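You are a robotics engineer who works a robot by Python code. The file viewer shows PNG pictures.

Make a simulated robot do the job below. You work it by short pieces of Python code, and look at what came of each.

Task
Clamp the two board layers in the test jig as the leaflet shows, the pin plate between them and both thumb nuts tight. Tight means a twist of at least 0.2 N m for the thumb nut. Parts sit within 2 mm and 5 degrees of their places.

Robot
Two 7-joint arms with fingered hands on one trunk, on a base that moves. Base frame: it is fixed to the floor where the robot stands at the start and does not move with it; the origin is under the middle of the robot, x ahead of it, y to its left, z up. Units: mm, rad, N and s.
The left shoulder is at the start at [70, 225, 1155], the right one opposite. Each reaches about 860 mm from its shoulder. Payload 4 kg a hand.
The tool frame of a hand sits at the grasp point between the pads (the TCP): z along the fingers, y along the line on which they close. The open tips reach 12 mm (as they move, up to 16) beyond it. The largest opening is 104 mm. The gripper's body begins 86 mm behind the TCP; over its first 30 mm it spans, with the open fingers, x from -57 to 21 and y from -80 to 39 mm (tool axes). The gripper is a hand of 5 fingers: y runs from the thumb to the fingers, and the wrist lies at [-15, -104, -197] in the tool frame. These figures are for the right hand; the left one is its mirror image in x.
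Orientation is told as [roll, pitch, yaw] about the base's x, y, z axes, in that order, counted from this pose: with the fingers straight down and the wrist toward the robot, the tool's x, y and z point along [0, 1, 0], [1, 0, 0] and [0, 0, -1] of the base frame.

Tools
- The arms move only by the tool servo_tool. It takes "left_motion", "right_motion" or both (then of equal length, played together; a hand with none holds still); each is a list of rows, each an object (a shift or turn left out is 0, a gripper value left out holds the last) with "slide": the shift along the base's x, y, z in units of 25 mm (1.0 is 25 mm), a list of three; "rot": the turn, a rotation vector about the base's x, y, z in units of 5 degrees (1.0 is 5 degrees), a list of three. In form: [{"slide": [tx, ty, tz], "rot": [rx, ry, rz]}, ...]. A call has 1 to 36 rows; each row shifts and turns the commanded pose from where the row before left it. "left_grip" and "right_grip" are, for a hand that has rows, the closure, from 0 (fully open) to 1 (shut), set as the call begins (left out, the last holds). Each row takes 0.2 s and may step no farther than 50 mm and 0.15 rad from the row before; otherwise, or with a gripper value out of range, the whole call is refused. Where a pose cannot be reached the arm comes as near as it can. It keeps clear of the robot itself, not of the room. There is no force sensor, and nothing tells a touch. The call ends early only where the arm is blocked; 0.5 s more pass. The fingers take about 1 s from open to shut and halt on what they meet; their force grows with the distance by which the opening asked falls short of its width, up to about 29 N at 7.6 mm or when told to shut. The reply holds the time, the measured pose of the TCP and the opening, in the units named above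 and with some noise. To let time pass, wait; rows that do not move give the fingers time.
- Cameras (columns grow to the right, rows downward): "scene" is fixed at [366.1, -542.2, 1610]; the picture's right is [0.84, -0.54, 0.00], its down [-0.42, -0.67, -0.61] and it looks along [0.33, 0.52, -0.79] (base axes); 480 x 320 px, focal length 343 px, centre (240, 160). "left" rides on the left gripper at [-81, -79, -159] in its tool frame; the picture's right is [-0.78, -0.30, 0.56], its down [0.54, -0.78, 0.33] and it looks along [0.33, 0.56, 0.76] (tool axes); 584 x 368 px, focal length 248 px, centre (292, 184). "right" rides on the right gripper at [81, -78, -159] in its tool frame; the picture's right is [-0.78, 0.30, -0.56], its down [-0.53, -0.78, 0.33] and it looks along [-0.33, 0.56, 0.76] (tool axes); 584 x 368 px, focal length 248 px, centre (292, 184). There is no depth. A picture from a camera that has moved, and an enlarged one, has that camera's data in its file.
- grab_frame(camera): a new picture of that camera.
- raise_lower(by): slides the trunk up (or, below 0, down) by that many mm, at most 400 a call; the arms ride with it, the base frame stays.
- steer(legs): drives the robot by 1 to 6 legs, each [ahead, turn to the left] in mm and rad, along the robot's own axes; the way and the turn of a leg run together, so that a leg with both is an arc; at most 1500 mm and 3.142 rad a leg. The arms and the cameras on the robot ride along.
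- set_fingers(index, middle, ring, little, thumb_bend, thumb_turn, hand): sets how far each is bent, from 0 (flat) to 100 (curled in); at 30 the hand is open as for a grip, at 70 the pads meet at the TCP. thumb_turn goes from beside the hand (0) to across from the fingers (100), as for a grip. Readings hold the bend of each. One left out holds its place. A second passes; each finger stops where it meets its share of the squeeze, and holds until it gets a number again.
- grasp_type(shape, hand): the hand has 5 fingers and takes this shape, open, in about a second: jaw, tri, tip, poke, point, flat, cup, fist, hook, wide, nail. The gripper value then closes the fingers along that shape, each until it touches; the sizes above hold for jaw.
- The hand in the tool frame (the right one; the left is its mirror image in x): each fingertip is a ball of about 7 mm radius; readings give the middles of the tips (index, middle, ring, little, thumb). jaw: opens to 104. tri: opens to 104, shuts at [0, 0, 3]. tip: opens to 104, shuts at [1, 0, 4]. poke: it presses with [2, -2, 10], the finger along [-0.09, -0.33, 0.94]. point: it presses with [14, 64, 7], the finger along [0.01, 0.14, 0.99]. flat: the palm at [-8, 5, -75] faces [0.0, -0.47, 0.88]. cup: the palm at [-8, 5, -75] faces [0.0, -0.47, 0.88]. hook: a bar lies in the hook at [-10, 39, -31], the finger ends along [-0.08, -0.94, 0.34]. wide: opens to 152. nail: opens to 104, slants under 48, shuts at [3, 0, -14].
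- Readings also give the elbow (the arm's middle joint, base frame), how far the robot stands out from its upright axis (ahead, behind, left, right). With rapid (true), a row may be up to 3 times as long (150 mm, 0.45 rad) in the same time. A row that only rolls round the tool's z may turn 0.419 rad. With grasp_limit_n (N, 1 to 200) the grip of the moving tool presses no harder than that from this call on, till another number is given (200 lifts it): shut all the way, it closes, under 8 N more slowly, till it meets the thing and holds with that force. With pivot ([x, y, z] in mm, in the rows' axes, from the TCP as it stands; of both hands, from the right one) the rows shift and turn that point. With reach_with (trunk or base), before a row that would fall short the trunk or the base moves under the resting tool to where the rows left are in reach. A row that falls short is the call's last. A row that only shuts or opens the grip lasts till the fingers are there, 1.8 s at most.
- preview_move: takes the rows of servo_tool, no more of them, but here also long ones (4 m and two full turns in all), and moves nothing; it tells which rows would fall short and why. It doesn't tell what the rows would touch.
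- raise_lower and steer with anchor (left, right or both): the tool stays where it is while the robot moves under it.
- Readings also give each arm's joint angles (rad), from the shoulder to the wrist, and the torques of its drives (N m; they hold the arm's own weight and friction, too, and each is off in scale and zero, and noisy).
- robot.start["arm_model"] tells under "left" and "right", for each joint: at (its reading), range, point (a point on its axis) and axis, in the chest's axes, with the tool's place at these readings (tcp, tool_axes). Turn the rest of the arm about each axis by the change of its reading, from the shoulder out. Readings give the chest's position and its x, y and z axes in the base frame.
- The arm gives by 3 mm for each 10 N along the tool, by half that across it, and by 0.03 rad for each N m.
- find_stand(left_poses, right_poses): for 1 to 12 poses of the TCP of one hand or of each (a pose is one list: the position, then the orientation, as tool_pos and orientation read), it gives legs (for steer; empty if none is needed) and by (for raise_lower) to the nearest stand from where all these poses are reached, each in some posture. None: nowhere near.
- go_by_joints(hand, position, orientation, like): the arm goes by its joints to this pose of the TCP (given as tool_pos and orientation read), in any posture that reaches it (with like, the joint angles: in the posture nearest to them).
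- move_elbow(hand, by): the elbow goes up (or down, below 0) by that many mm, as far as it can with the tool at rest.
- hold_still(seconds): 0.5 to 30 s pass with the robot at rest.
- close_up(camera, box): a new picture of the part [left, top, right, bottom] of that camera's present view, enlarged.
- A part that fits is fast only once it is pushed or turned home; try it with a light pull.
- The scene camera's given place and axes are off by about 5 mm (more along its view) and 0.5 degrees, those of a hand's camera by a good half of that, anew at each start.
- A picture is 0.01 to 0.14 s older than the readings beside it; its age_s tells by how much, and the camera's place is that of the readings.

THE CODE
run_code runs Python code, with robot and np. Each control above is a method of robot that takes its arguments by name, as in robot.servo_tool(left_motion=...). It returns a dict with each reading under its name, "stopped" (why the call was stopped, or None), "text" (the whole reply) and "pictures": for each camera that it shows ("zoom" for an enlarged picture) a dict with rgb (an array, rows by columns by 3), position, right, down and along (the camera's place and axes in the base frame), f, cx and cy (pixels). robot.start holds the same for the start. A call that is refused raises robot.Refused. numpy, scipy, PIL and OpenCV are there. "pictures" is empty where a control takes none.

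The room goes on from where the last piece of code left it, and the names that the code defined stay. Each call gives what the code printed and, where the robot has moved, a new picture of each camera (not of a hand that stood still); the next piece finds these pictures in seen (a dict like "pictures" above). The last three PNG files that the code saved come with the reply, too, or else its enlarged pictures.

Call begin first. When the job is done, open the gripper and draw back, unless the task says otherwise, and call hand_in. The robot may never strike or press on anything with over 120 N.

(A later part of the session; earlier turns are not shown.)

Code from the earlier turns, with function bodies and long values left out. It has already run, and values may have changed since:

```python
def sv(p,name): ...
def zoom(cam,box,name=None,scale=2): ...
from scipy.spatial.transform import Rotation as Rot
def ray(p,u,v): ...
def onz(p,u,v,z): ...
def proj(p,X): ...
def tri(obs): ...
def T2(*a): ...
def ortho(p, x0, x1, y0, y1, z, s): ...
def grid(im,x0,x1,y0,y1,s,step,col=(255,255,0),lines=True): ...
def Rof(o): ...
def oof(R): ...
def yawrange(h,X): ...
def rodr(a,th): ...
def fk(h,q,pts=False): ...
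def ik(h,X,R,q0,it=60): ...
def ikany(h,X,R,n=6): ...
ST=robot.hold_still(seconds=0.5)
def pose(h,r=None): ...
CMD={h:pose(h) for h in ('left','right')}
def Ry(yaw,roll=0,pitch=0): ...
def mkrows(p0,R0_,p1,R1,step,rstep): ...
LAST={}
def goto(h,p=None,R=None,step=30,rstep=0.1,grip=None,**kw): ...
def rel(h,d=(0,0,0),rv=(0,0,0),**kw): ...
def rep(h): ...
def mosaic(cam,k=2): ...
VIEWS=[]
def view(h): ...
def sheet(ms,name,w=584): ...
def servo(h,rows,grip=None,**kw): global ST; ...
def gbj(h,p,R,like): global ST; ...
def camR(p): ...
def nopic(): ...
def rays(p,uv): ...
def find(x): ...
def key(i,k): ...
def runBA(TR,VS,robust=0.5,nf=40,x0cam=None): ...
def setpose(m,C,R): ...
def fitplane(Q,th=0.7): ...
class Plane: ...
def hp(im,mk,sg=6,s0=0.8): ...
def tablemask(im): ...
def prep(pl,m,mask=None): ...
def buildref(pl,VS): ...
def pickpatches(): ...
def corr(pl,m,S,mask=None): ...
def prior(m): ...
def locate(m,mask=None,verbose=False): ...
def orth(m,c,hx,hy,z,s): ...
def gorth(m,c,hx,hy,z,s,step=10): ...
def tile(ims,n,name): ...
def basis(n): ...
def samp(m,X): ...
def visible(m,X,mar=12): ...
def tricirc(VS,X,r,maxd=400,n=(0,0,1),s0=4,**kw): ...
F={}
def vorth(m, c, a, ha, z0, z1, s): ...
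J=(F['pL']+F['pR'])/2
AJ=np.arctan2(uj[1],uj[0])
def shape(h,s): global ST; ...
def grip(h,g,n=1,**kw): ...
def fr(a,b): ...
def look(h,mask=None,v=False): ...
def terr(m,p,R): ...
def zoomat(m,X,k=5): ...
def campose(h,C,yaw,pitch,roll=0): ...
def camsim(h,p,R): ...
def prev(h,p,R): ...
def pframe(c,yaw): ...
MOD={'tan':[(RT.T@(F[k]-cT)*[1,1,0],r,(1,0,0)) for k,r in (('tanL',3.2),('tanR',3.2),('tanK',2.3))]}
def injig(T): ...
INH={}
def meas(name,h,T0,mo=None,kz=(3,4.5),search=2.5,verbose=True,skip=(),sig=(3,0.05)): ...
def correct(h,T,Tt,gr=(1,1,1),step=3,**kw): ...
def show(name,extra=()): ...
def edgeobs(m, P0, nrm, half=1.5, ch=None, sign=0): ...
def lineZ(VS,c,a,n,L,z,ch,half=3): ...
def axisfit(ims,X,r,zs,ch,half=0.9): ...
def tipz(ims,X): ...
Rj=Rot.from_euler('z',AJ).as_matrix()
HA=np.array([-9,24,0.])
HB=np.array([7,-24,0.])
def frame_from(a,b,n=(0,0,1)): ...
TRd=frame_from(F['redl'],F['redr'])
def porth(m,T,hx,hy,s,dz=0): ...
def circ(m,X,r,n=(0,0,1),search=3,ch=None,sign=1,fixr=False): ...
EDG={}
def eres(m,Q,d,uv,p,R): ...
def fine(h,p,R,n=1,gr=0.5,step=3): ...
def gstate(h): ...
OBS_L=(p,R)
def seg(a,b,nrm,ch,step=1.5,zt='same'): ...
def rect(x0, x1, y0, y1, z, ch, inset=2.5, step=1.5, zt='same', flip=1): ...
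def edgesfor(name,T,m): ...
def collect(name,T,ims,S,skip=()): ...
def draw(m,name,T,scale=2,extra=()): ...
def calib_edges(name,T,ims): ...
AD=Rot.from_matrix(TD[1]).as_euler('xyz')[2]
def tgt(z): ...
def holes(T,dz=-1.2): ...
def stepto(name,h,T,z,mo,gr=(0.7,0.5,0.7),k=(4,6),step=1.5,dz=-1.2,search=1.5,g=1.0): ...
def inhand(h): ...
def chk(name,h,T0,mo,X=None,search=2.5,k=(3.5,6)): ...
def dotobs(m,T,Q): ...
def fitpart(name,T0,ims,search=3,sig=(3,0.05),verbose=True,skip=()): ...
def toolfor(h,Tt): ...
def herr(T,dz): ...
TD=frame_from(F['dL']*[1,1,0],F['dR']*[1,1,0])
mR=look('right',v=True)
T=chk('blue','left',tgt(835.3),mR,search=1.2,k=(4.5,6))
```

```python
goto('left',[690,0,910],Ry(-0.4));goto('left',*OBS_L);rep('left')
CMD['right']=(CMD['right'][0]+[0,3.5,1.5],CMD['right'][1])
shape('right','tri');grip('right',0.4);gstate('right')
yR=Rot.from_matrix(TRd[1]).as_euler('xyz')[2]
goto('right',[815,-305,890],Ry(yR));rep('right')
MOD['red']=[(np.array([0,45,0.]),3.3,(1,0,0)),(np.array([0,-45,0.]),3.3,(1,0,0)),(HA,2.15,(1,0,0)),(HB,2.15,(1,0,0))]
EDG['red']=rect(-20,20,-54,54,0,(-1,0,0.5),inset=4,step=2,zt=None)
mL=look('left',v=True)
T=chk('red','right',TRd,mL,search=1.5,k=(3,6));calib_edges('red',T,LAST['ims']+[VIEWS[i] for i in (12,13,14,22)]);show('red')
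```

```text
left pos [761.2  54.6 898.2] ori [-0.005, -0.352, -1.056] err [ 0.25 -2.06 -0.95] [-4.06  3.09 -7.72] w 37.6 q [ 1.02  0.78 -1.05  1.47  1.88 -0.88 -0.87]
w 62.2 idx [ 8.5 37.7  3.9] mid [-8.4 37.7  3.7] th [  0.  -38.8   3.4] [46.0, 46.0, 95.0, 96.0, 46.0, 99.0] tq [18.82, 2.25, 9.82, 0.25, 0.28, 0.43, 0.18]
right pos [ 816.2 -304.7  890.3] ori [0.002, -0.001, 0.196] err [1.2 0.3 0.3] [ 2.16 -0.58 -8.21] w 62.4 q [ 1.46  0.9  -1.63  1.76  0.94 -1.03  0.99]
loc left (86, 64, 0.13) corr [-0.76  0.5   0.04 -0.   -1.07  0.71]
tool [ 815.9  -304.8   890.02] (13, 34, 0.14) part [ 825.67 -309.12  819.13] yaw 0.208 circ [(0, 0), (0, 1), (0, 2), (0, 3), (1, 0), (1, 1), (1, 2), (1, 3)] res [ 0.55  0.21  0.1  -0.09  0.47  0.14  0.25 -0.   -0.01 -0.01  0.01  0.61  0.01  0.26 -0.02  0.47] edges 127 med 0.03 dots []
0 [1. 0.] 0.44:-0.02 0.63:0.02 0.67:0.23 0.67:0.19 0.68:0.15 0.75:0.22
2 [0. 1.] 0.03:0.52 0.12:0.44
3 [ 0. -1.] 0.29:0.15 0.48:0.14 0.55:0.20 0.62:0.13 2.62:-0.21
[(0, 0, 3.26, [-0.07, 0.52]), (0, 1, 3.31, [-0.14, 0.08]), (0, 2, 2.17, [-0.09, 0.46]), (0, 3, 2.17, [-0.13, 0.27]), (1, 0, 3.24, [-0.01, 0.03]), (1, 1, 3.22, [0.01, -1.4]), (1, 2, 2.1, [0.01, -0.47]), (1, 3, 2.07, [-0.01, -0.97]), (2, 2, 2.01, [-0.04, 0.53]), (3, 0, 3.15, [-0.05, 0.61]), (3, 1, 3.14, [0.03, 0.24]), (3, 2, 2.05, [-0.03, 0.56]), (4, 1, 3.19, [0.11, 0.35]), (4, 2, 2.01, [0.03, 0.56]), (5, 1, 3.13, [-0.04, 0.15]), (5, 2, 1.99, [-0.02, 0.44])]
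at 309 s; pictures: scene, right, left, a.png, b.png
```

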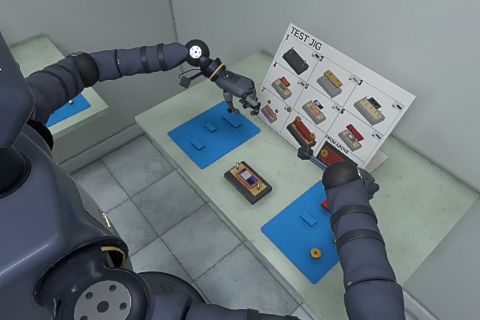

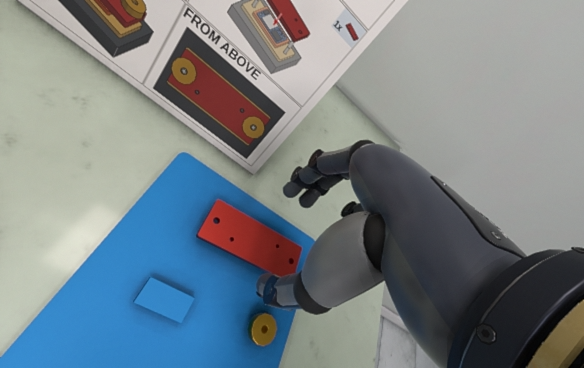

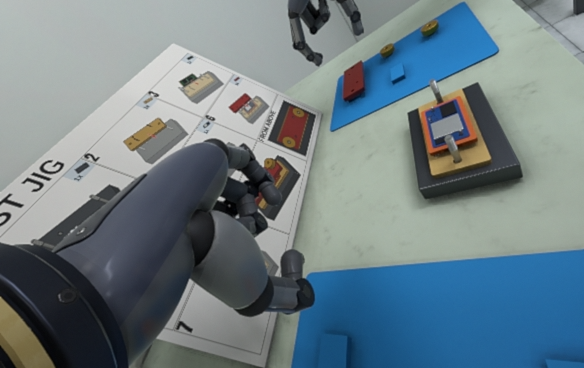

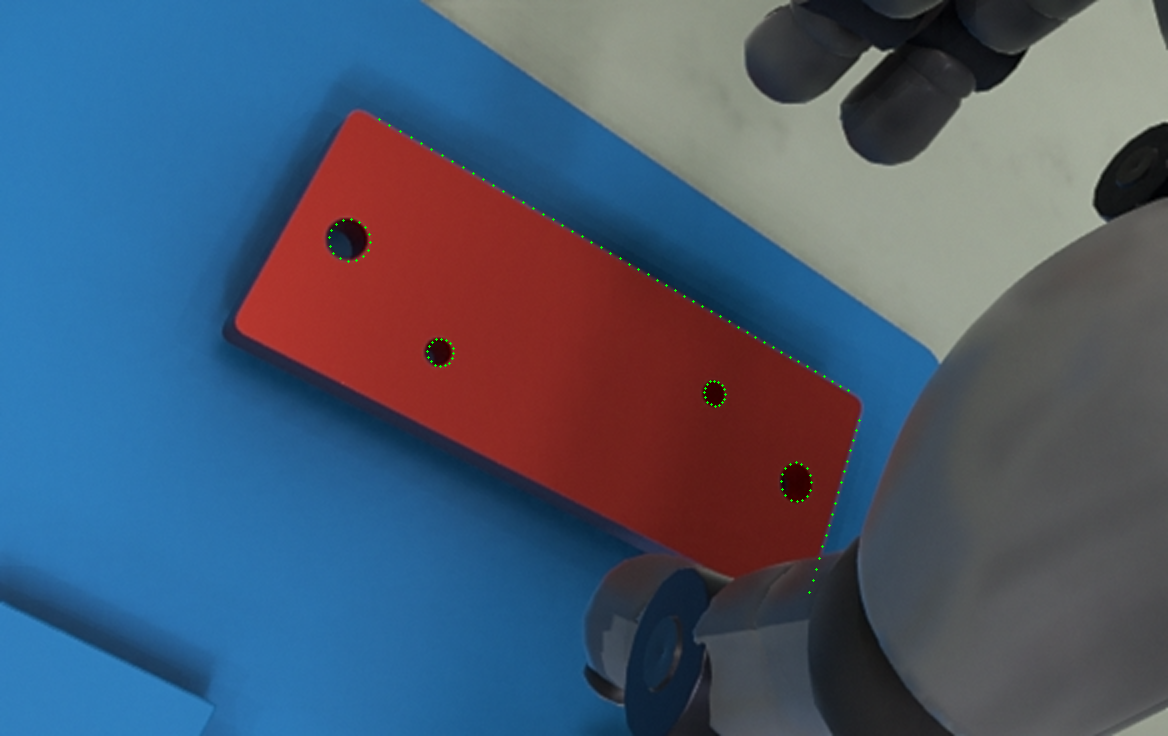

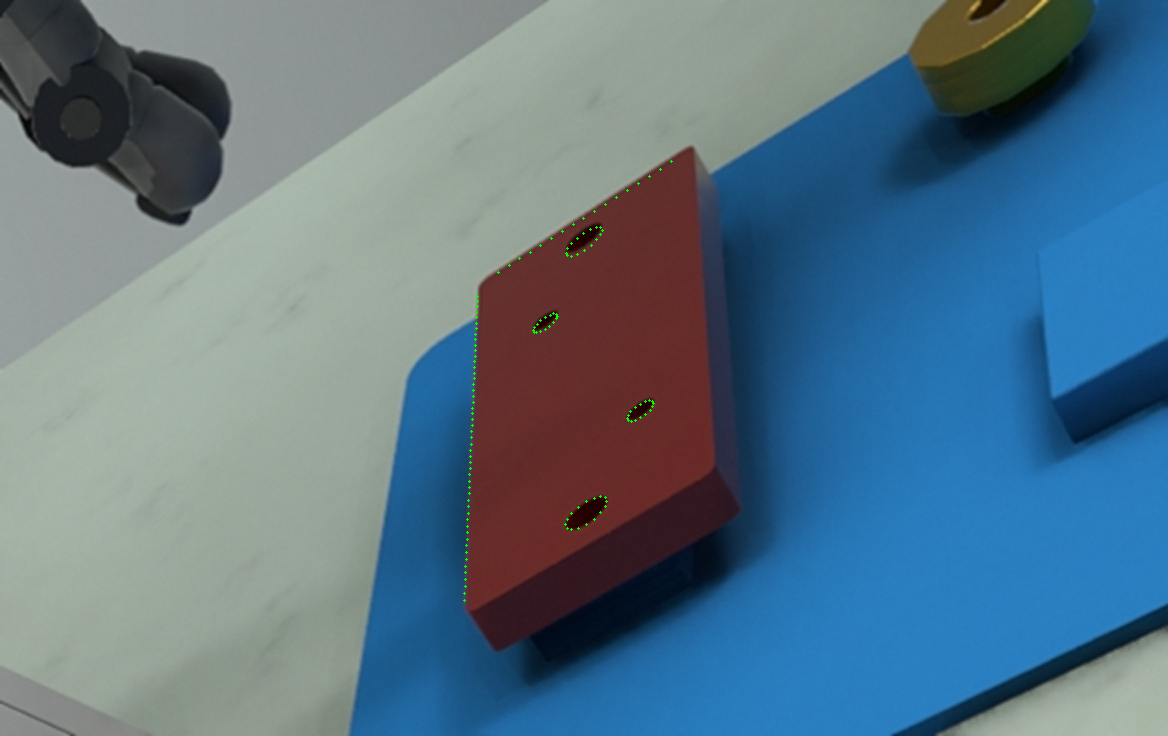

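```python
EDG.pop('red')
Rr=Ry(yR);tp=np.r_[TRd[0][:2],819.3]
goto('right',tp+[0,0,30],Rr,step=12)
fine('right',tp+[0,0,12],Rr,step=5)
T=chk('red','right',TRd,mL,search=1.5,k=(3,6));assert np.linalg.norm(T[0]-TRd[0])<1.5
fine('right',tp,Rr,step=3)
T=chk('red','right',TRd,mL,search=1.5,k=(3,6));assert np.linalg.norm(T[0]-TRd[0])<1.5
grip('right',1.0,grasp_limit_n=12);servo('right',[{'slide':[0,0,0]}]*3);gstate('right')
T=chk('red','right',T,mL,search=2.5,k=(3,6))
rel('right',[0,0,20],step=5);gstate('right')
T=chk('red','right',inhand('right'),mL,search=2.5,k=(3,6));print(INH['right']);show('red')
```

```text
fine (9, 12, 0.17) remaining [-0.4   1.75 -0.04] [-1.23  0.79 -1.8 ]
tool [ 825.67 -310.38  831.37] (9, 12, 0.19) part [ 825.57 -308.62  819.31] yaw 0.207 circ [(0, 0), (0, 2), (0, 3), (1, 0), (1, 1), (1, 2), (1, 3)] res [ 0.01 -0.01  0.03 -0.1  -0.02 -0.23  0.28 -0.01 -0.02  0.    0.2   0.01  0.07 -0.02] edges 0 med 0.00 dots []
fine (9, 10, 0.19) remaining [ 0.84 -0.74  0.15] [-0.72  0.28 -1.54]
tool [ 824.44 -307.87  819.15] (9, 10, 0.19) part [ 825.46 -308.63  819.45] yaw 0.206 circ [(0, 0), (0, 2), (0, 3), (1, 0), (1, 1), (1, 2), (1, 3)] res [ 0.03 -0.03  0.03 -0.1  -0.01 -0.15  0.11  0.   -0.01  0.01  0.11 -0.    0.03 -0.02] edges 0 med 0.00 dots []
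w 34.8 idx [ 8.9 23.3  3.7] mid [-9.3 23.5  3.6] th [  0.4 -26.8   3.1] [58.0, 58.0, 100.0, 100.0, 55.0, 100.0] tq [18.7, 1.63, 9.71, 0.01, -0.45, 0.29, 0.17]
tool [ 824.65 -307.98  818.68] (9, 10, 0.21) part [ 823.77 -309.04  819.6 ] yaw 0.203 circ [(0, 0), (0, 2), (1, 0), (1, 1), (1, 2), (1, 3)] res [ 0.02 -0.09  0.02 -0.13  0.04  0.   -0.02  0.01  0.04 -0.    0.03 -0.02] edges 0 med 0.00 dots []
w 35.0 idx [ 8.9 23.3  3.7] mid [-9.3 23.5  3.6] th [  0.4 -26.8   3.1] [58.0, 58.0, 100.0, 100.0, 55.0, 100.0] tq [18.82, 1.79, 9.85, 0.01, -0.39, 0.26, 0.14]
tool [ 825.36 -307.83  838.87] (9, 13, 0.15) part [ 824.48 -308.91  839.71] yaw 0.204 circ [(0, 0), (0, 2), (1, 0), (1, 1), (1, 2), (1, 3)] res [ 0.02 -0.01  0.   -0.06  0.04 -0.01 -0.01  0.    0.01  0.01  0.02 -0.01] edges 0 med 0.00 dots []
(array([-0.87, -1.08, -0.84]), array([[-0.  ,  1.  ,  0.01],
       [ 1.  ,  0.  ,  0.01],
       [ 0.01,  0.01, -1.  ]]))
at 316 s; pictures: scene, right, a.png, b.png
```

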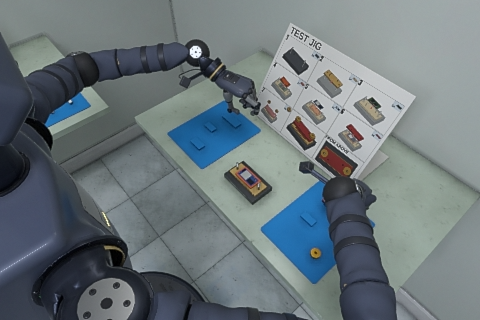

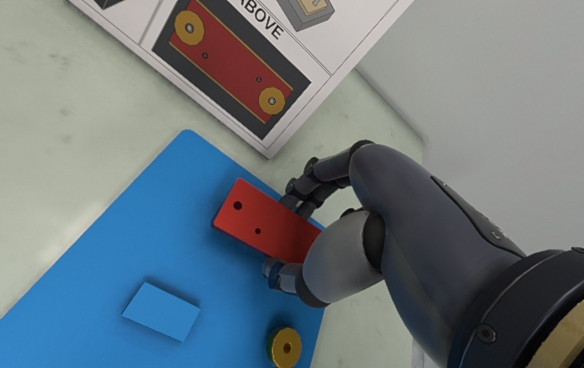

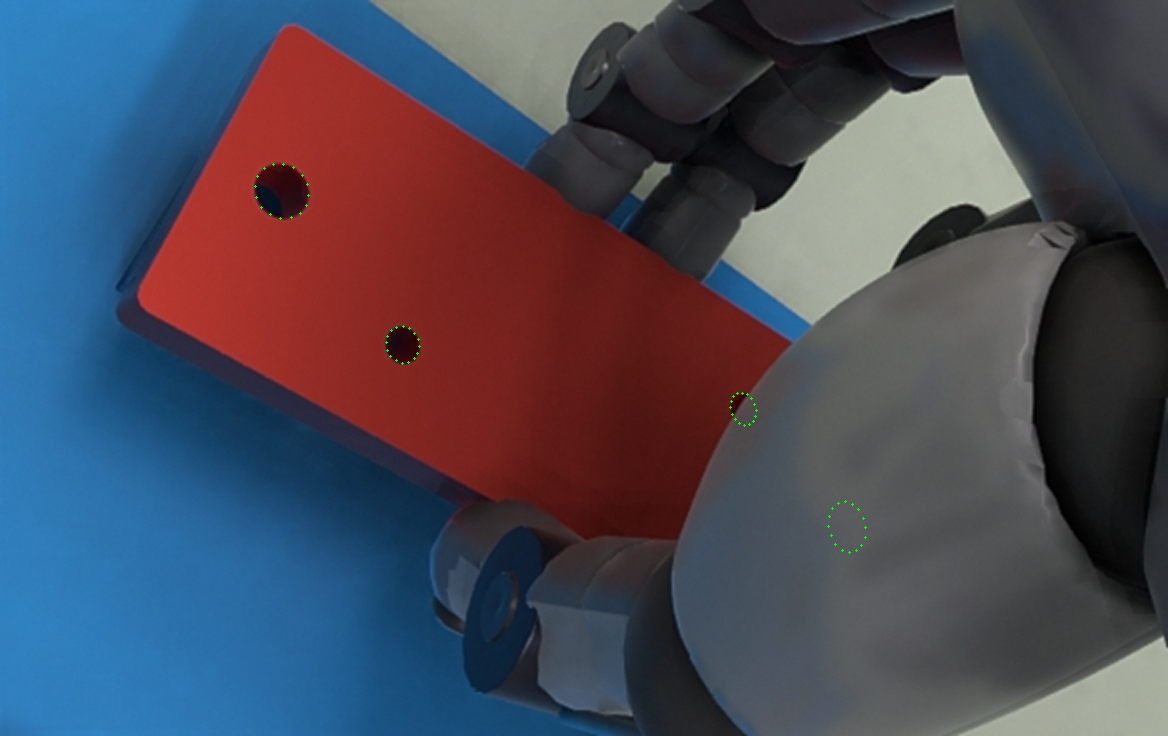

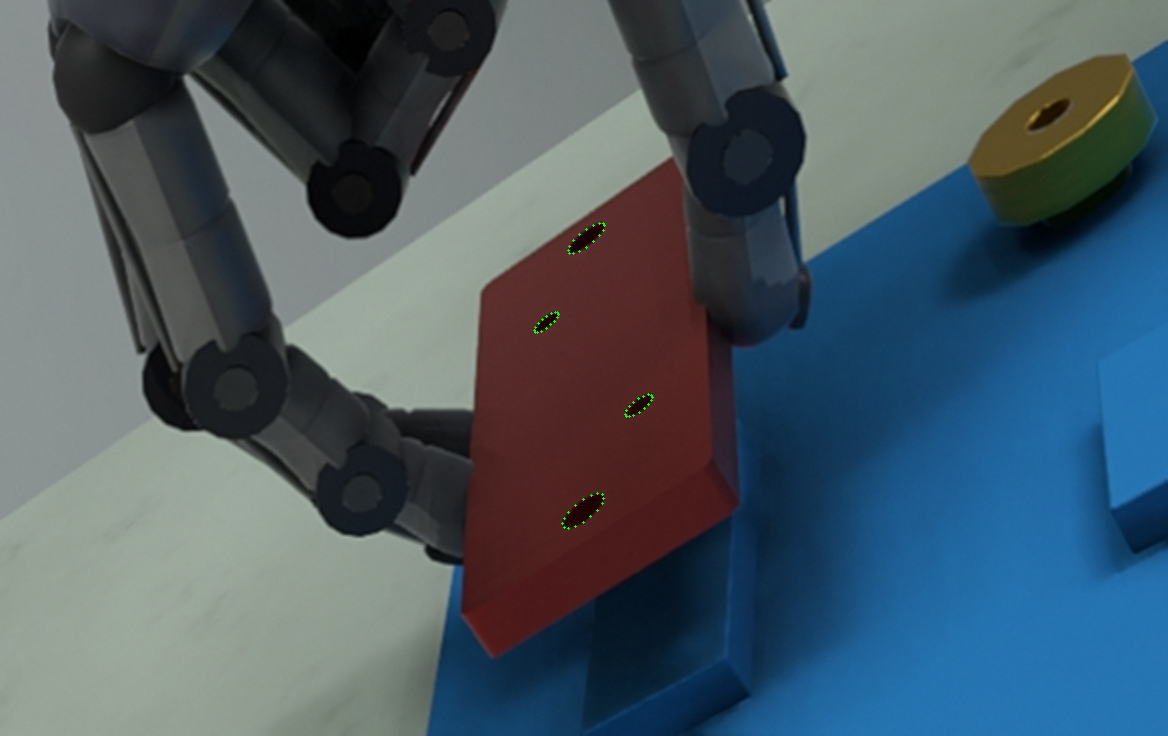

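```python
TDsave=TD;TD=pframe([J[0],J[1],0],AJ)
def holes(T,dz=-8):
    a=T[0]+T[1]@[0,45,dz];b=T[0]+T[1]@[0,-45,dz]
    print('   holeL err',(Rj.T@(a-F['pL']))[:2],'z %.2f'%a[2],' holeR err',(Rj.T@(b-F['pR']))[:2],'z %.2f'%b[2],' tilt',Rot.from_matrix(Rj.T@T[1]).as_rotvec()*1000)
def herr(T,dz=-8):
    return max(np.linalg.norm((T[0]+T[1]@[0,45,dz]-F['pL'])[:2]),np.linalg.norm((T[0]+T[1]@[0,-45,dz]-F['pR'])[:2]))
rel('right',[-30,0,48],step=12)
p,R=toolfor('right',tgt(886));goto('right',p,R,step=20);gstate('right')
mL=look('left',v=True)
T=chk('red','right',inhand('right'),mL,search=2.5,k=(3,4.5));holes(T)
T=stepto('red','right',T,873,mL,gr=(1,1,1),step=4,dz=-8,k=(3,4.5))
T=stepto('red','right',T,869,mL,g=0.7,dz=-8,k=(3,4.5))
for i in range(4):
    T=stepto('red','right',T,866.3,mL,g=0.7,step=0.8,gr=(0.4,0.3,0.4),dz=-8,k=(3,4.5))
    if herr(T)<0.5: break
show('red',[F['pL'],F['pR']])
```

```text
w 33.9 idx [ 8.7 22.9  3.4] mid [-9.3 23.5  3.6] th [  0.4 -26.8   3.1] [58.0, 58.0, 100.0, 100.0, 55.0, 100.0] tq [17.89, -0.19, 9.21, -0.01, -0.68, 0.02, 0.19]
loc left (68, 65, 0.14) corr [-0.78  0.55  0.03 -0.39 -0.92  0.65]
tool [671.91 -90.44 885.56] (33, 73, 0.06) part [670.59 -91.73 886.41] yaw 0.142 circ [(0, 0), (0, 2), (1, 0), (1, 1), (1, 2), (1, 3)] res [-0.    0.01 -0.   -0.01  0.   -0.    0.   -0.   -0.    0.   -0.    0.  ] edges 0 med 0.00 dots []
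   holeL err [0.79 2.03] z 877.87  holeR err [0.15 2.02] z 878.94  tilt [-12.    -8.64  -7.01]
tool [672.65 -93.18 872.39] (30, 72, 0.07) part [671.38 -94.4  872.91] yaw 0.147 circ [(0, 0), (0, 2), (1, 0), (1, 1), (1, 2), (1, 3)] res [-0.23  0.05 -0.23 -0.01 -0.01 -0.02 -0.01 -0.   -0.04  0.01  0.03 -0.01] edges 0 med 0.00 dots []
   holeL err [ 0.84 -0.62] z 864.93  holeR err [ 0.72 -0.64] z 864.88  tilt [ 0.56  0.09 -1.38]
tool [672.18 -92.86 867.29] (32, 72, 0.07) part [670.85 -94.07 867.91] yaw 0.147 circ [(0, 0), (0, 2), (1, 0), (1, 1), (1, 2), (1, 3)] res [-0.2   0.04 -0.21  0.   -0.02 -0.02 -0.01 -0.01 -0.02  0.    0.01  0.  ] edges 0 med 0.00 dots []
   holeL err [ 0.39 -0.22] z 859.94  holeR err [ 0.23 -0.23] z 859.87  tilt [ 0.84  0.29 -1.82]
tool [671.82 -93.46 866.55] (33, 71, 0.08) part [670.56 -94.73 867.05] yaw 0.147 circ [(0, 0), (0, 2), (1, 0), (1, 1), (1, 2), (1, 3)] res [-0.16  0.06 -0.17  0.   -0.02 -0.02 -0.01  0.   -0.03  0.    0.02 -0.01] edges 0 med 0.00 dots []
   holeL err [ 0.01 -0.83] z 859.09  holeR err [-0.17 -0.84] z 859.02  tilt [ 0.72  1.   -1.95]
tool [671.22 -92.71 865.92] (33, 71, 0.08) part [670.02 -94.05 866.23] yaw 0.165 circ [(0, 0), (0, 2), (0, 3), (1, 0), (1, 1), (1, 2), (1, 3)] res [-0.02  0.24 -0.04  0.16 -0.13  0.02 -0.02 -0.02 -0.03 -0.01 -0.06  0.    0.01 -0.01] edges 0 med 0.00 dots []
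   holeL err [-1.3   0.06] z 859.13  holeR err [0.19 0.07] z 857.34  tilt [19.81  5.66 16.59]
tool [671.54 -92.88 866.31] (32, 72, 0.08) part [670.38 -94.1  866.78] yaw 0.165 circ [(0, 0), (0, 2), (0, 3), (1, 0), (1, 1), (1, 2), (1, 3)] res [-0.01  0.06 -0.04  0.01 -0.05  0.   -0.03 -0.02 -0.02 -0.   -0.03  0.    0.01 -0.02] edges 0 med 0.00 dots []
   holeL err [-0.93 -0.14] z 859.13  holeR err [ 0.54 -0.14] z 858.43  tilt [ 7.64  4.4  16.31]
tool [671.94 -92.84 865.47] (32, 70, 0.07) part [670.8  -94.07 865.78] yaw 0.152 circ [(0, 0), (0, 2), (0, 3), (1, 0), (1, 1), (1, 2), (1, 3)] res [-0.02  0.31 -0.03  0.22 -0.13  0.02 -0.02 -0.02 -0.03 -0.   -0.04  0.01  0.01 -0.01] edges 0 med 0.00 dots []
   holeL err [ 0.04 -0.17] z 858.10  holeR err [ 0.36 -0.18] z 857.45  tilt [7.12 7.07 3.57]
at 326 s; pictures: scene, right, a.png, b.png
```

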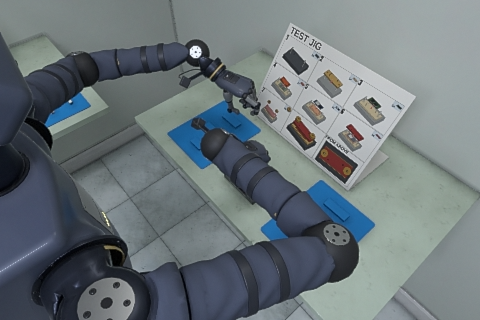

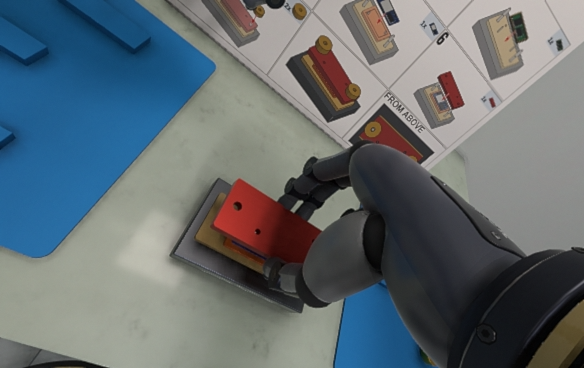

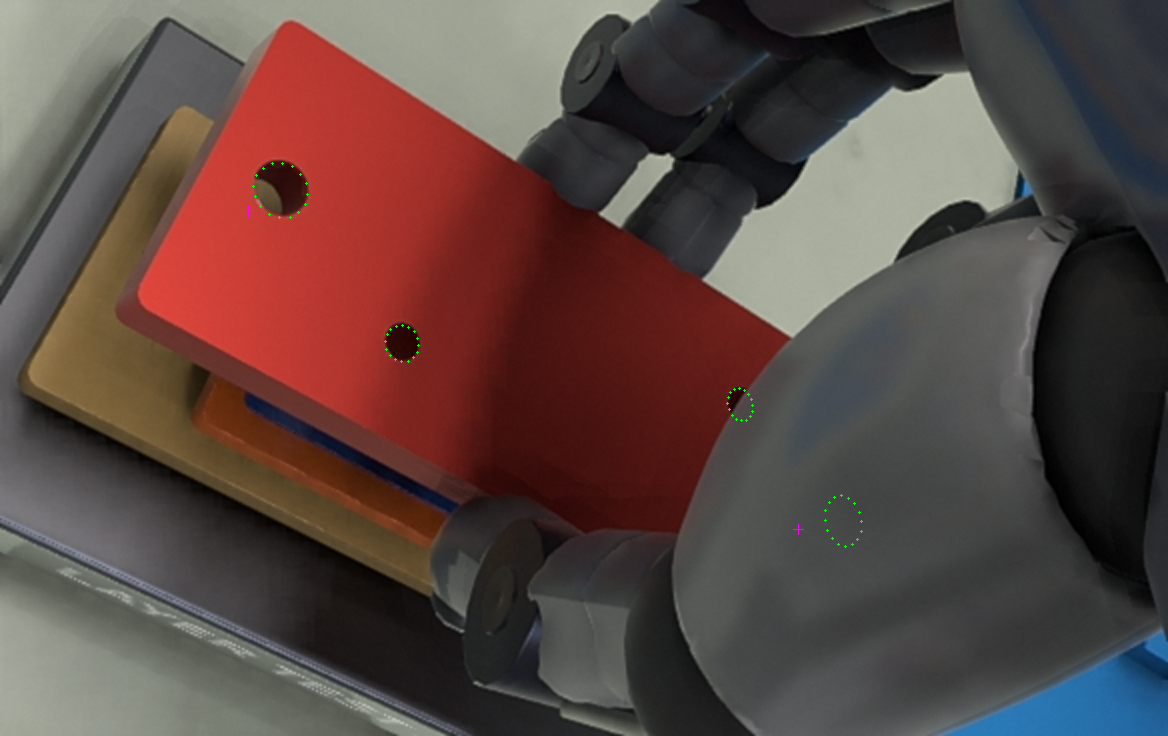

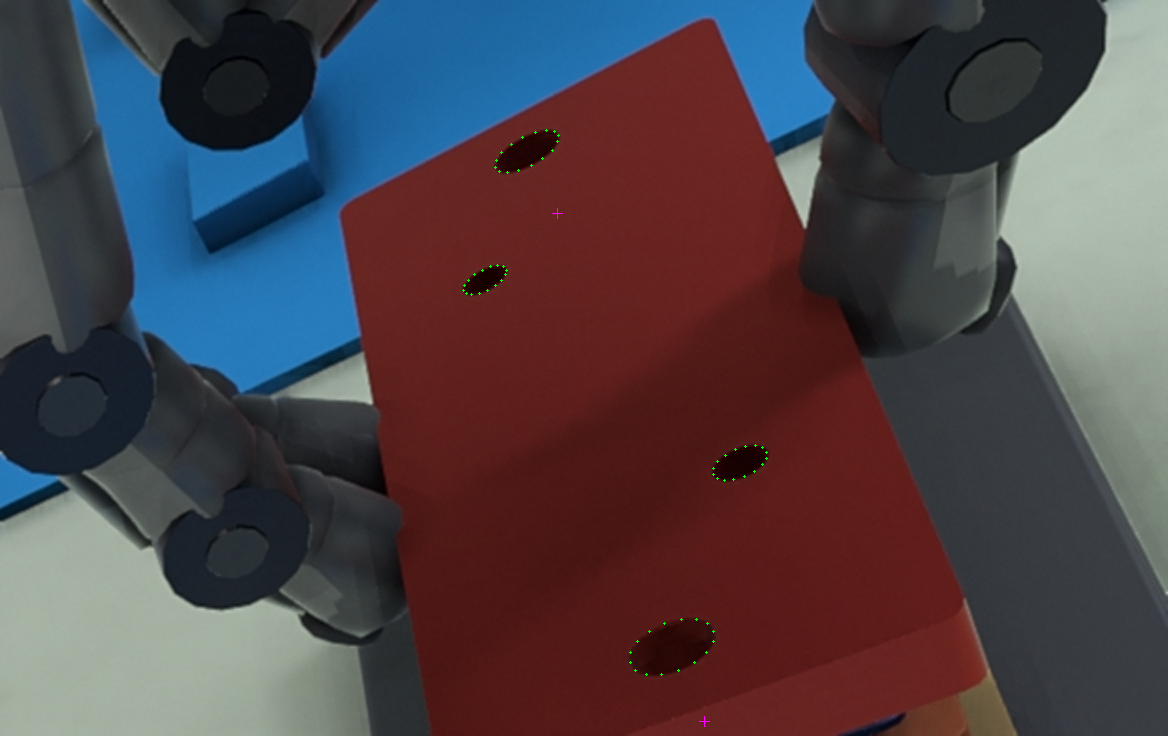

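```python
SKIP={'red':((0,1),(0,3))}
def chk(name,h,T0,mo,X=None,search=2.5,k=(3.5,6)):
    fr_=LAST.pop('fresh',None);m=fr_[1] if fr_ and fr_[0]==h and fr_[2]==ST['clock'] else look(h)
    X=T0[0] if X is None else X
    ims=[zoomat(m,X,k[0])]+([zoomat(mo,X,k[1])] if mo is not None else [])
    T=fitpart(name,T0,ims,search=search,verbose=False,skip=SKIP.get(name,()));print('tool',m['T'][0],m['loc'],'part',T[0],'yaw %.3f'%Rot.from_matrix(T[1]).as_euler('xyz')[2],LAST['q'])
    INH[h]=(m['T'][1].T@(T[0]-m['T'][0]),m['T'][1].T@T[1]);LAST['ims']=ims;LAST['T']=T
    return T
mL=look('left',v=True)
T=chk('red','right',T,mL,search=1.5,k=(3,4.5));holes(T)
for i in range(4):
    if herr(T)<0.5: break
    T=stepto('red','right',T,866.0,mL,g=0.7,step=0.8,gr=(0.5,0.4,0.6),dz=-8,k=(3,4.5))
if herr(T)<0.6:
    for z in (863,860,856.5):
        T=stepto('red','right',T,z,mL,g=0.4,step=0.8,gr=(0.3,0.2,0.3),dz=-8,k=(3,4.5))
        if abs(Rot.from_matrix(Rj.T@T[1]).as_rotvec()[0])>0.03 or T[0][2]>z+1.8: break
show('red',[F['pL'],F['pR']])
```

```text
loc left (68, 64, 0.13) corr [-0.8   0.47  0.09 -0.08 -1.    0.47]
tool [671.94 -92.86 865.45] (32, 70, 0.07) part [670.72 -93.85 866.22] yaw 0.152 circ [(0, 0), (0, 2), (1, 0), (1, 1), (1, 2), (1, 3)] res [-0.01  0.01 -0.01  0.01 -0.03 -0.   -0.01  0.    0.01 -0.01  0.   -0.  ] edges 0 med 0.00 dots []
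   holeL err [0.01 0.08] z 858.65  holeR err [0.31 0.07] z 857.79  tilt [9.65 7.1  3.35]
tool [671.96 -92.23 862.46] (32, 70, 0.07) part [670.82 -93.28 863.17] yaw 0.150 circ [(0, 0), (0, 2), (1, 0), (1, 1), (1, 2), (1, 3)] res [ 0.02  0.01 -0.01 -0.03  0.02 -0.01 -0.01 -0.   -0.01  0.01  0.01  0.  ] edges 0 med 0.00 dots []
   holeL err [0.27 0.57] z 855.24  holeR err [0.37 0.55] z 855.10  tilt [1.55 9.02 1.09]
tool [672.11 -93.22 858.76] (30, 67, 0.08) part [670.38 -93.94 859.55] yaw 0.136 circ [(0, 0), (0, 2), (1, 0), (1, 1), (1, 2), (1, 3)] res [ 0.03 -0.04  0.02 -0.    0.02  0.01 -0.01  0.01  0.01  0.    0.01 -0.01] edges 0 med 0.00 dots []
   holeL err [ 0.43 -0.23] z 850.48  holeR err [-0.74 -0.21] z 852.63  tilt [-23.83   2.29 -13.02]
tool [672.37 -92.95 856.05] (27, 66, 0.08) part [670.72 -94.03 856.66] yaw 0.139 circ [(0, 0), (0, 2), (1, 0), (1, 2), (1, 3)] res [ 0.06 -0.03  0.04 -0.02  0.04  0.01  0.03  0.01  0.   -0.  ] edges 0 med 0.00 dots []
   holeL err [ 0.63 -0.08] z 849.19  holeR err [-0.23 -0.08] z 848.13  tilt [11.77 -1.86 -9.46]
at 329 s; pictures: scene, right, a.png, b.png
```

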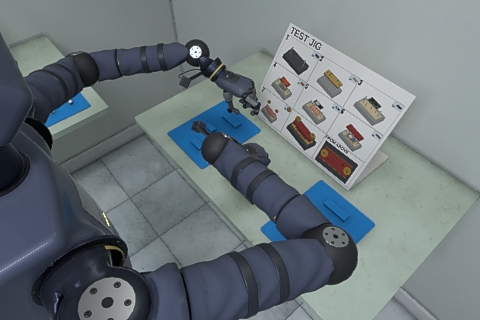

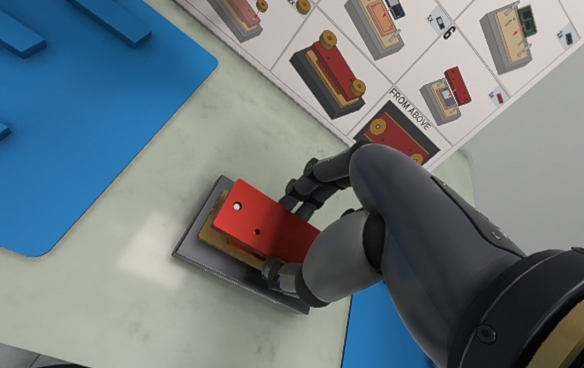

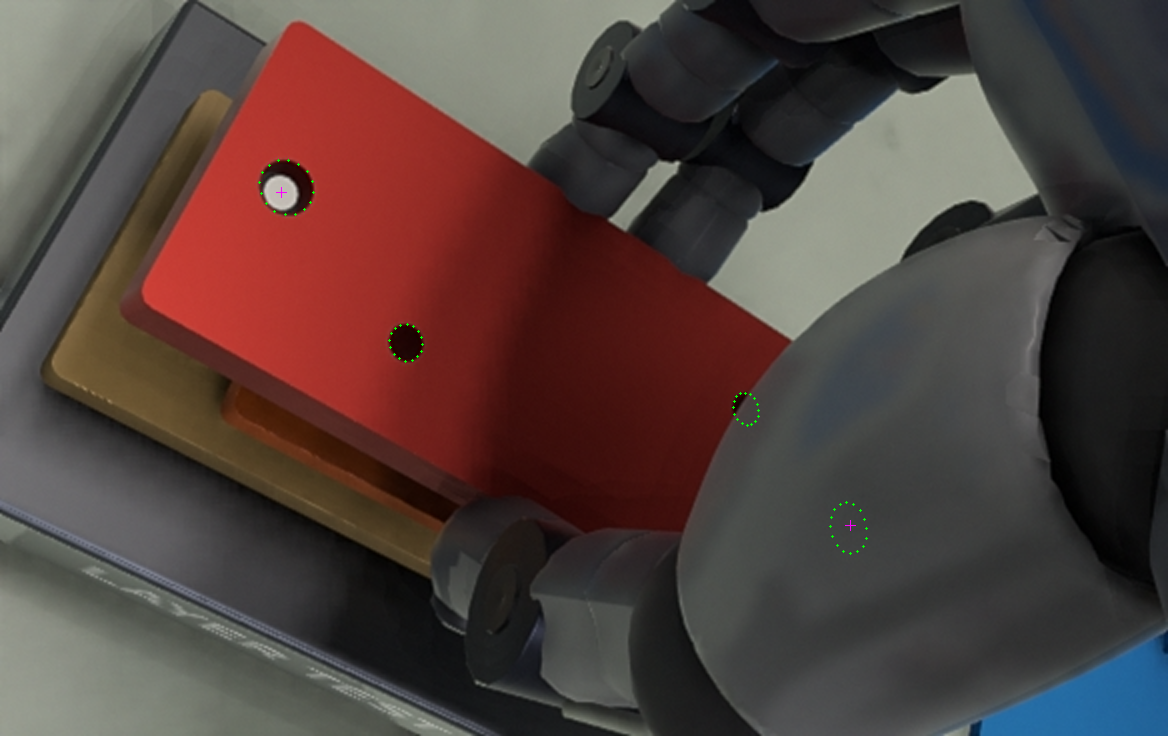

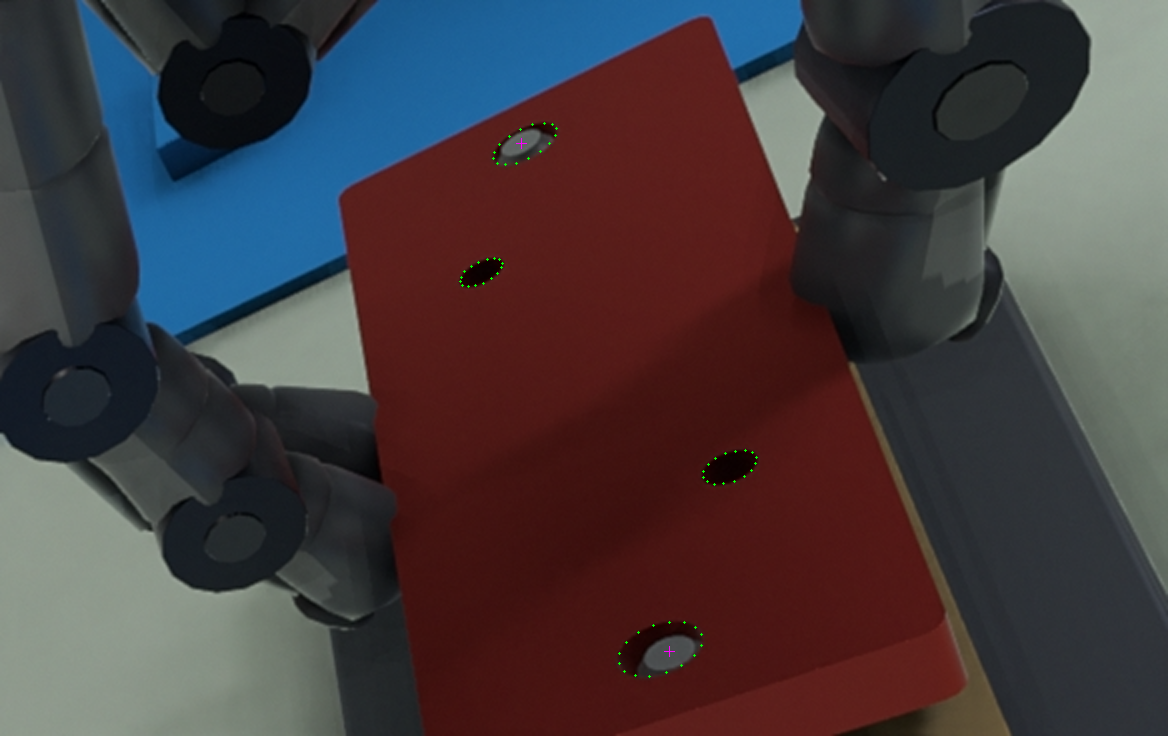

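```python
SKIP['red']=((0,0),(0,1),(0,3),(1,0),(1,1))
def chk(name,h,T0,mo,X=None,search=2.5,k=(3.5,6),sig=(3,0.05)):
    fr_=LAST.pop('fresh',None);m=fr_[1] if fr_ and fr_[0]==h and fr_[2]==ST['clock'] else look(h)
    X=T0[0] if X is None else X
    ims=[zoomat(m,X,k[0])]+([zoomat(mo,X,k[1])] if mo is not None else [])
    T=fitpart(name,T0,ims,search=search,verbose=False,skip=SKIP.get(name,()),sig=sig);print('tool',m['T'][0],m['loc'],'part',T[0],'yaw %.3f'%Rot.from_matrix(T[1]).as_euler('xyz')[2],LAST['q'])
    INH[h]=(m['T'][1].T@(T[0]-m['T'][0]),m['T'][1].T@T[1]);LAST['ims']=ims;LAST['T']=T
    return T
for dz,rz in ((-4,0.004),(-4,0.002),(-3,0)):
    rel('right',[-0.1,0,dz],[0,0,rz],step=1)
    T=chk('red','right',inhand('right'),mL,search=1.5,k=(3,4.5),sig=(1,0.01));holes(T);gstate('right')
show('red',[F['pL'],F['pR']])
```

```text
tool [671.76 -92.81 851.67] (26, 65, 0.08) part [670.16 -93.91 852.27] yaw 0.142 circ [(0, 2), (1, 2), (1, 3)] res [ 0.02 -0.01  0.01  0.    0.    0.  ] edges 0 med 0.00 dots []
   holeL err [-0.05 -0.03] z 843.92  holeR err [-0.63 -0.04] z 844.62  tilt [-7.82 -1.63 -6.47]
w 32.9 idx [ 7.5 21.8  3.9] mid [-9.3 23.5  3.6] th [ -0.1 -27.5   3. ] [58.0, 58.0, 100.0, 100.0, 55.0, 100.0] tq [17.88, -1.58, 8.79, 0.52, -0.63, 0.01, 0.22]
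tool [671.51 -92.45 848.12] (26, 63, 0.08) part [669.85 -93.56 848.75] yaw 0.148 circ [(0, 2), (1, 2), (1, 3)] res [-0.03  0.02 -0.02 -0.   -0.01 -0.  ] edges 0 med 0.00 dots []
   holeL err [-0.59  0.44] z 840.83  holeR err [-0.62  0.43] z 840.67  tilt [ 1.68 -0.39 -0.25]
w 32.9 idx [ 7.5 21.8  3.9] mid [-9.3 23.5  3.6] th [ -0.1 -27.5   3. ] [58.0, 58.0, 100.0, 100.0, 55.0, 100.0] tq [17.5, -0.82, 8.61, 0.3, -0.68, 0.05, 0.15]
tool [671.97 -93.12 845.47] (25, 62, 0.08) part [670.51 -94.5  846.04] yaw 0.160 circ [(0, 2), (1, 2), (1, 3)] res [ 0.02 -0.02  0.02  0.01  0.   -0.01] edges 0 med 0.00 dots []
   holeL err [-0.61 -0.56] z 838.34  holeR err [ 0.41 -0.56] z 837.74  tilt [ 6.6   1.03 11.26]
w 32.6 idx [ 7.5 21.8  3.9] mid [-9.3 23.5  3.6] th [ -0.1 -27.5   3. ] [58.0, 58.0, 100.0, 100.0, 55.0, 100.0] tq [17.68, -0.37, 8.94, 0.7, -0.6, -0.06, 0.14]
at 333 s; pictures: scene, right, a.png, b.png
```

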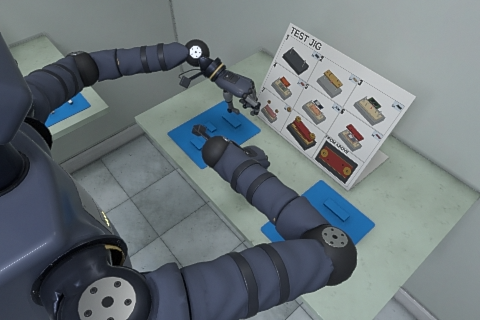

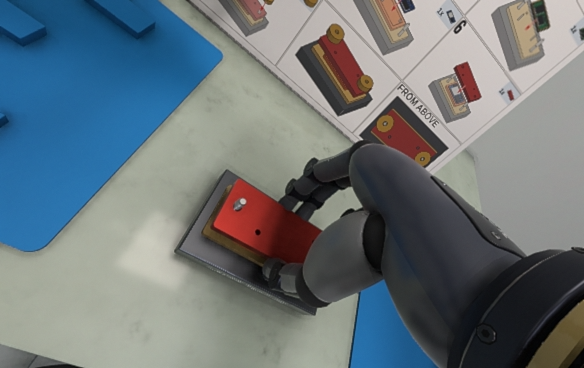

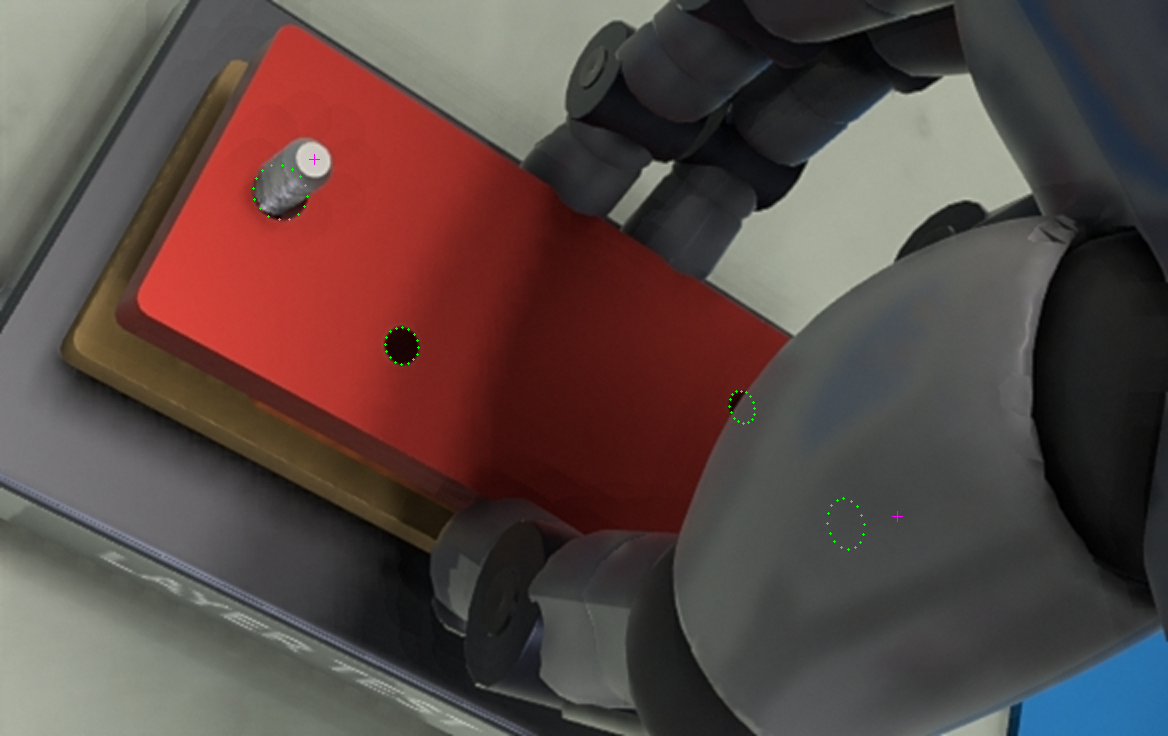

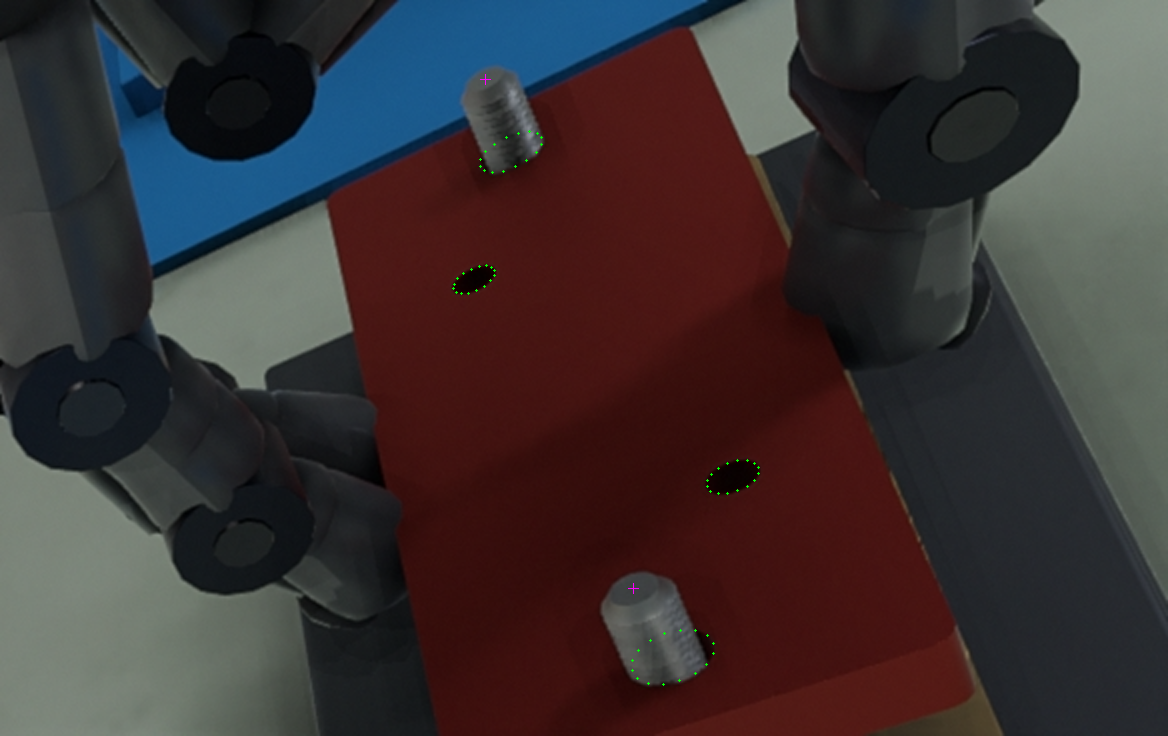

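```python
rel('right',[0,0.2,-1.3],[0,0,-0.004],step=0.7)
T=chk('red','right',inhand('right'),mL,search=1.5,k=(3,4.5),sig=(1,0.01));holes(T)
grip('right',0.45);gstate('right')
rel('right',[0,0,20],step=5);rel('right',[0,0,40],step=12)
SKIP['red']=((0,0),(0,1),(1,0),(1,1))
T=chk('red','right',tgt(844),mL,search=2,k=(3.5,4.5),sig=(2,0.02));holes(T)
for k in ('pL','pR'):
    obs=[]
    for m in LAST['ims']:
        c=circ(m,F[k],2.1,ch=(1,1,1),sign=-1,search=1.2);print(k,c['X']-F[k],c['r'],c['res'])
show('red',[F['pL'],F['pR']])
```

```text
tool [672.3  -93.07 844.37] (25, 60, 0.08) part [670.83 -94.52 844.88] yaw 0.158 circ [(0, 2), (1, 2), (1, 3)] res [ 0. -0. -0. -0.  0.  0.] edges 0 med 0.00 dots []
   holeL err [-0.21 -0.65] z 836.96  holeR err [ 0.66 -0.66] z 836.80  tilt [1.77 0.16 9.72]
w 58.3 idx [ 8.4 35.8  4.4] mid [-8.9 35.2  4.5] th [  0.  -36.6   3.1] [48.0, 48.0, 95.0, 96.0, 47.0, 100.0] tq [17.77, -0.57, 8.58, 0.48, -0.59, -0.04, 0.19]
tool [671.72 -93.33 903.69] (39, 66, 0.09) part [670.64 -94.17 844.44] yaw 0.148 circ [(0, 2), (0, 3), (1, 2), (1, 3)] res [ 0.02 -0.01 -0.01 -0.01  0.01  0.01  0.01 -0.  ] edges 0 med 0.00 dots []
   holeL err [ 0.11 -0.31] z 836.39  holeR err [ 0.07 -0.32] z 836.49  tilt [-1.17 -0.35 -0.46]
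pL [-0.02  0.03  0.  ] 2.018096095703663 0.008912546540120747
pL [0.03 0.1  0.  ] 2.0221146050958003 0.018294871131550927
pR [0.13 0.64 0.  ] 2.3307123504738025 0.11933458976749911
pR [ 0.09 -0.33  0.  ] 2.0889726468600887 0.03879347889819007
at 337 s; pictures: scene, right, a.png, b.png
```

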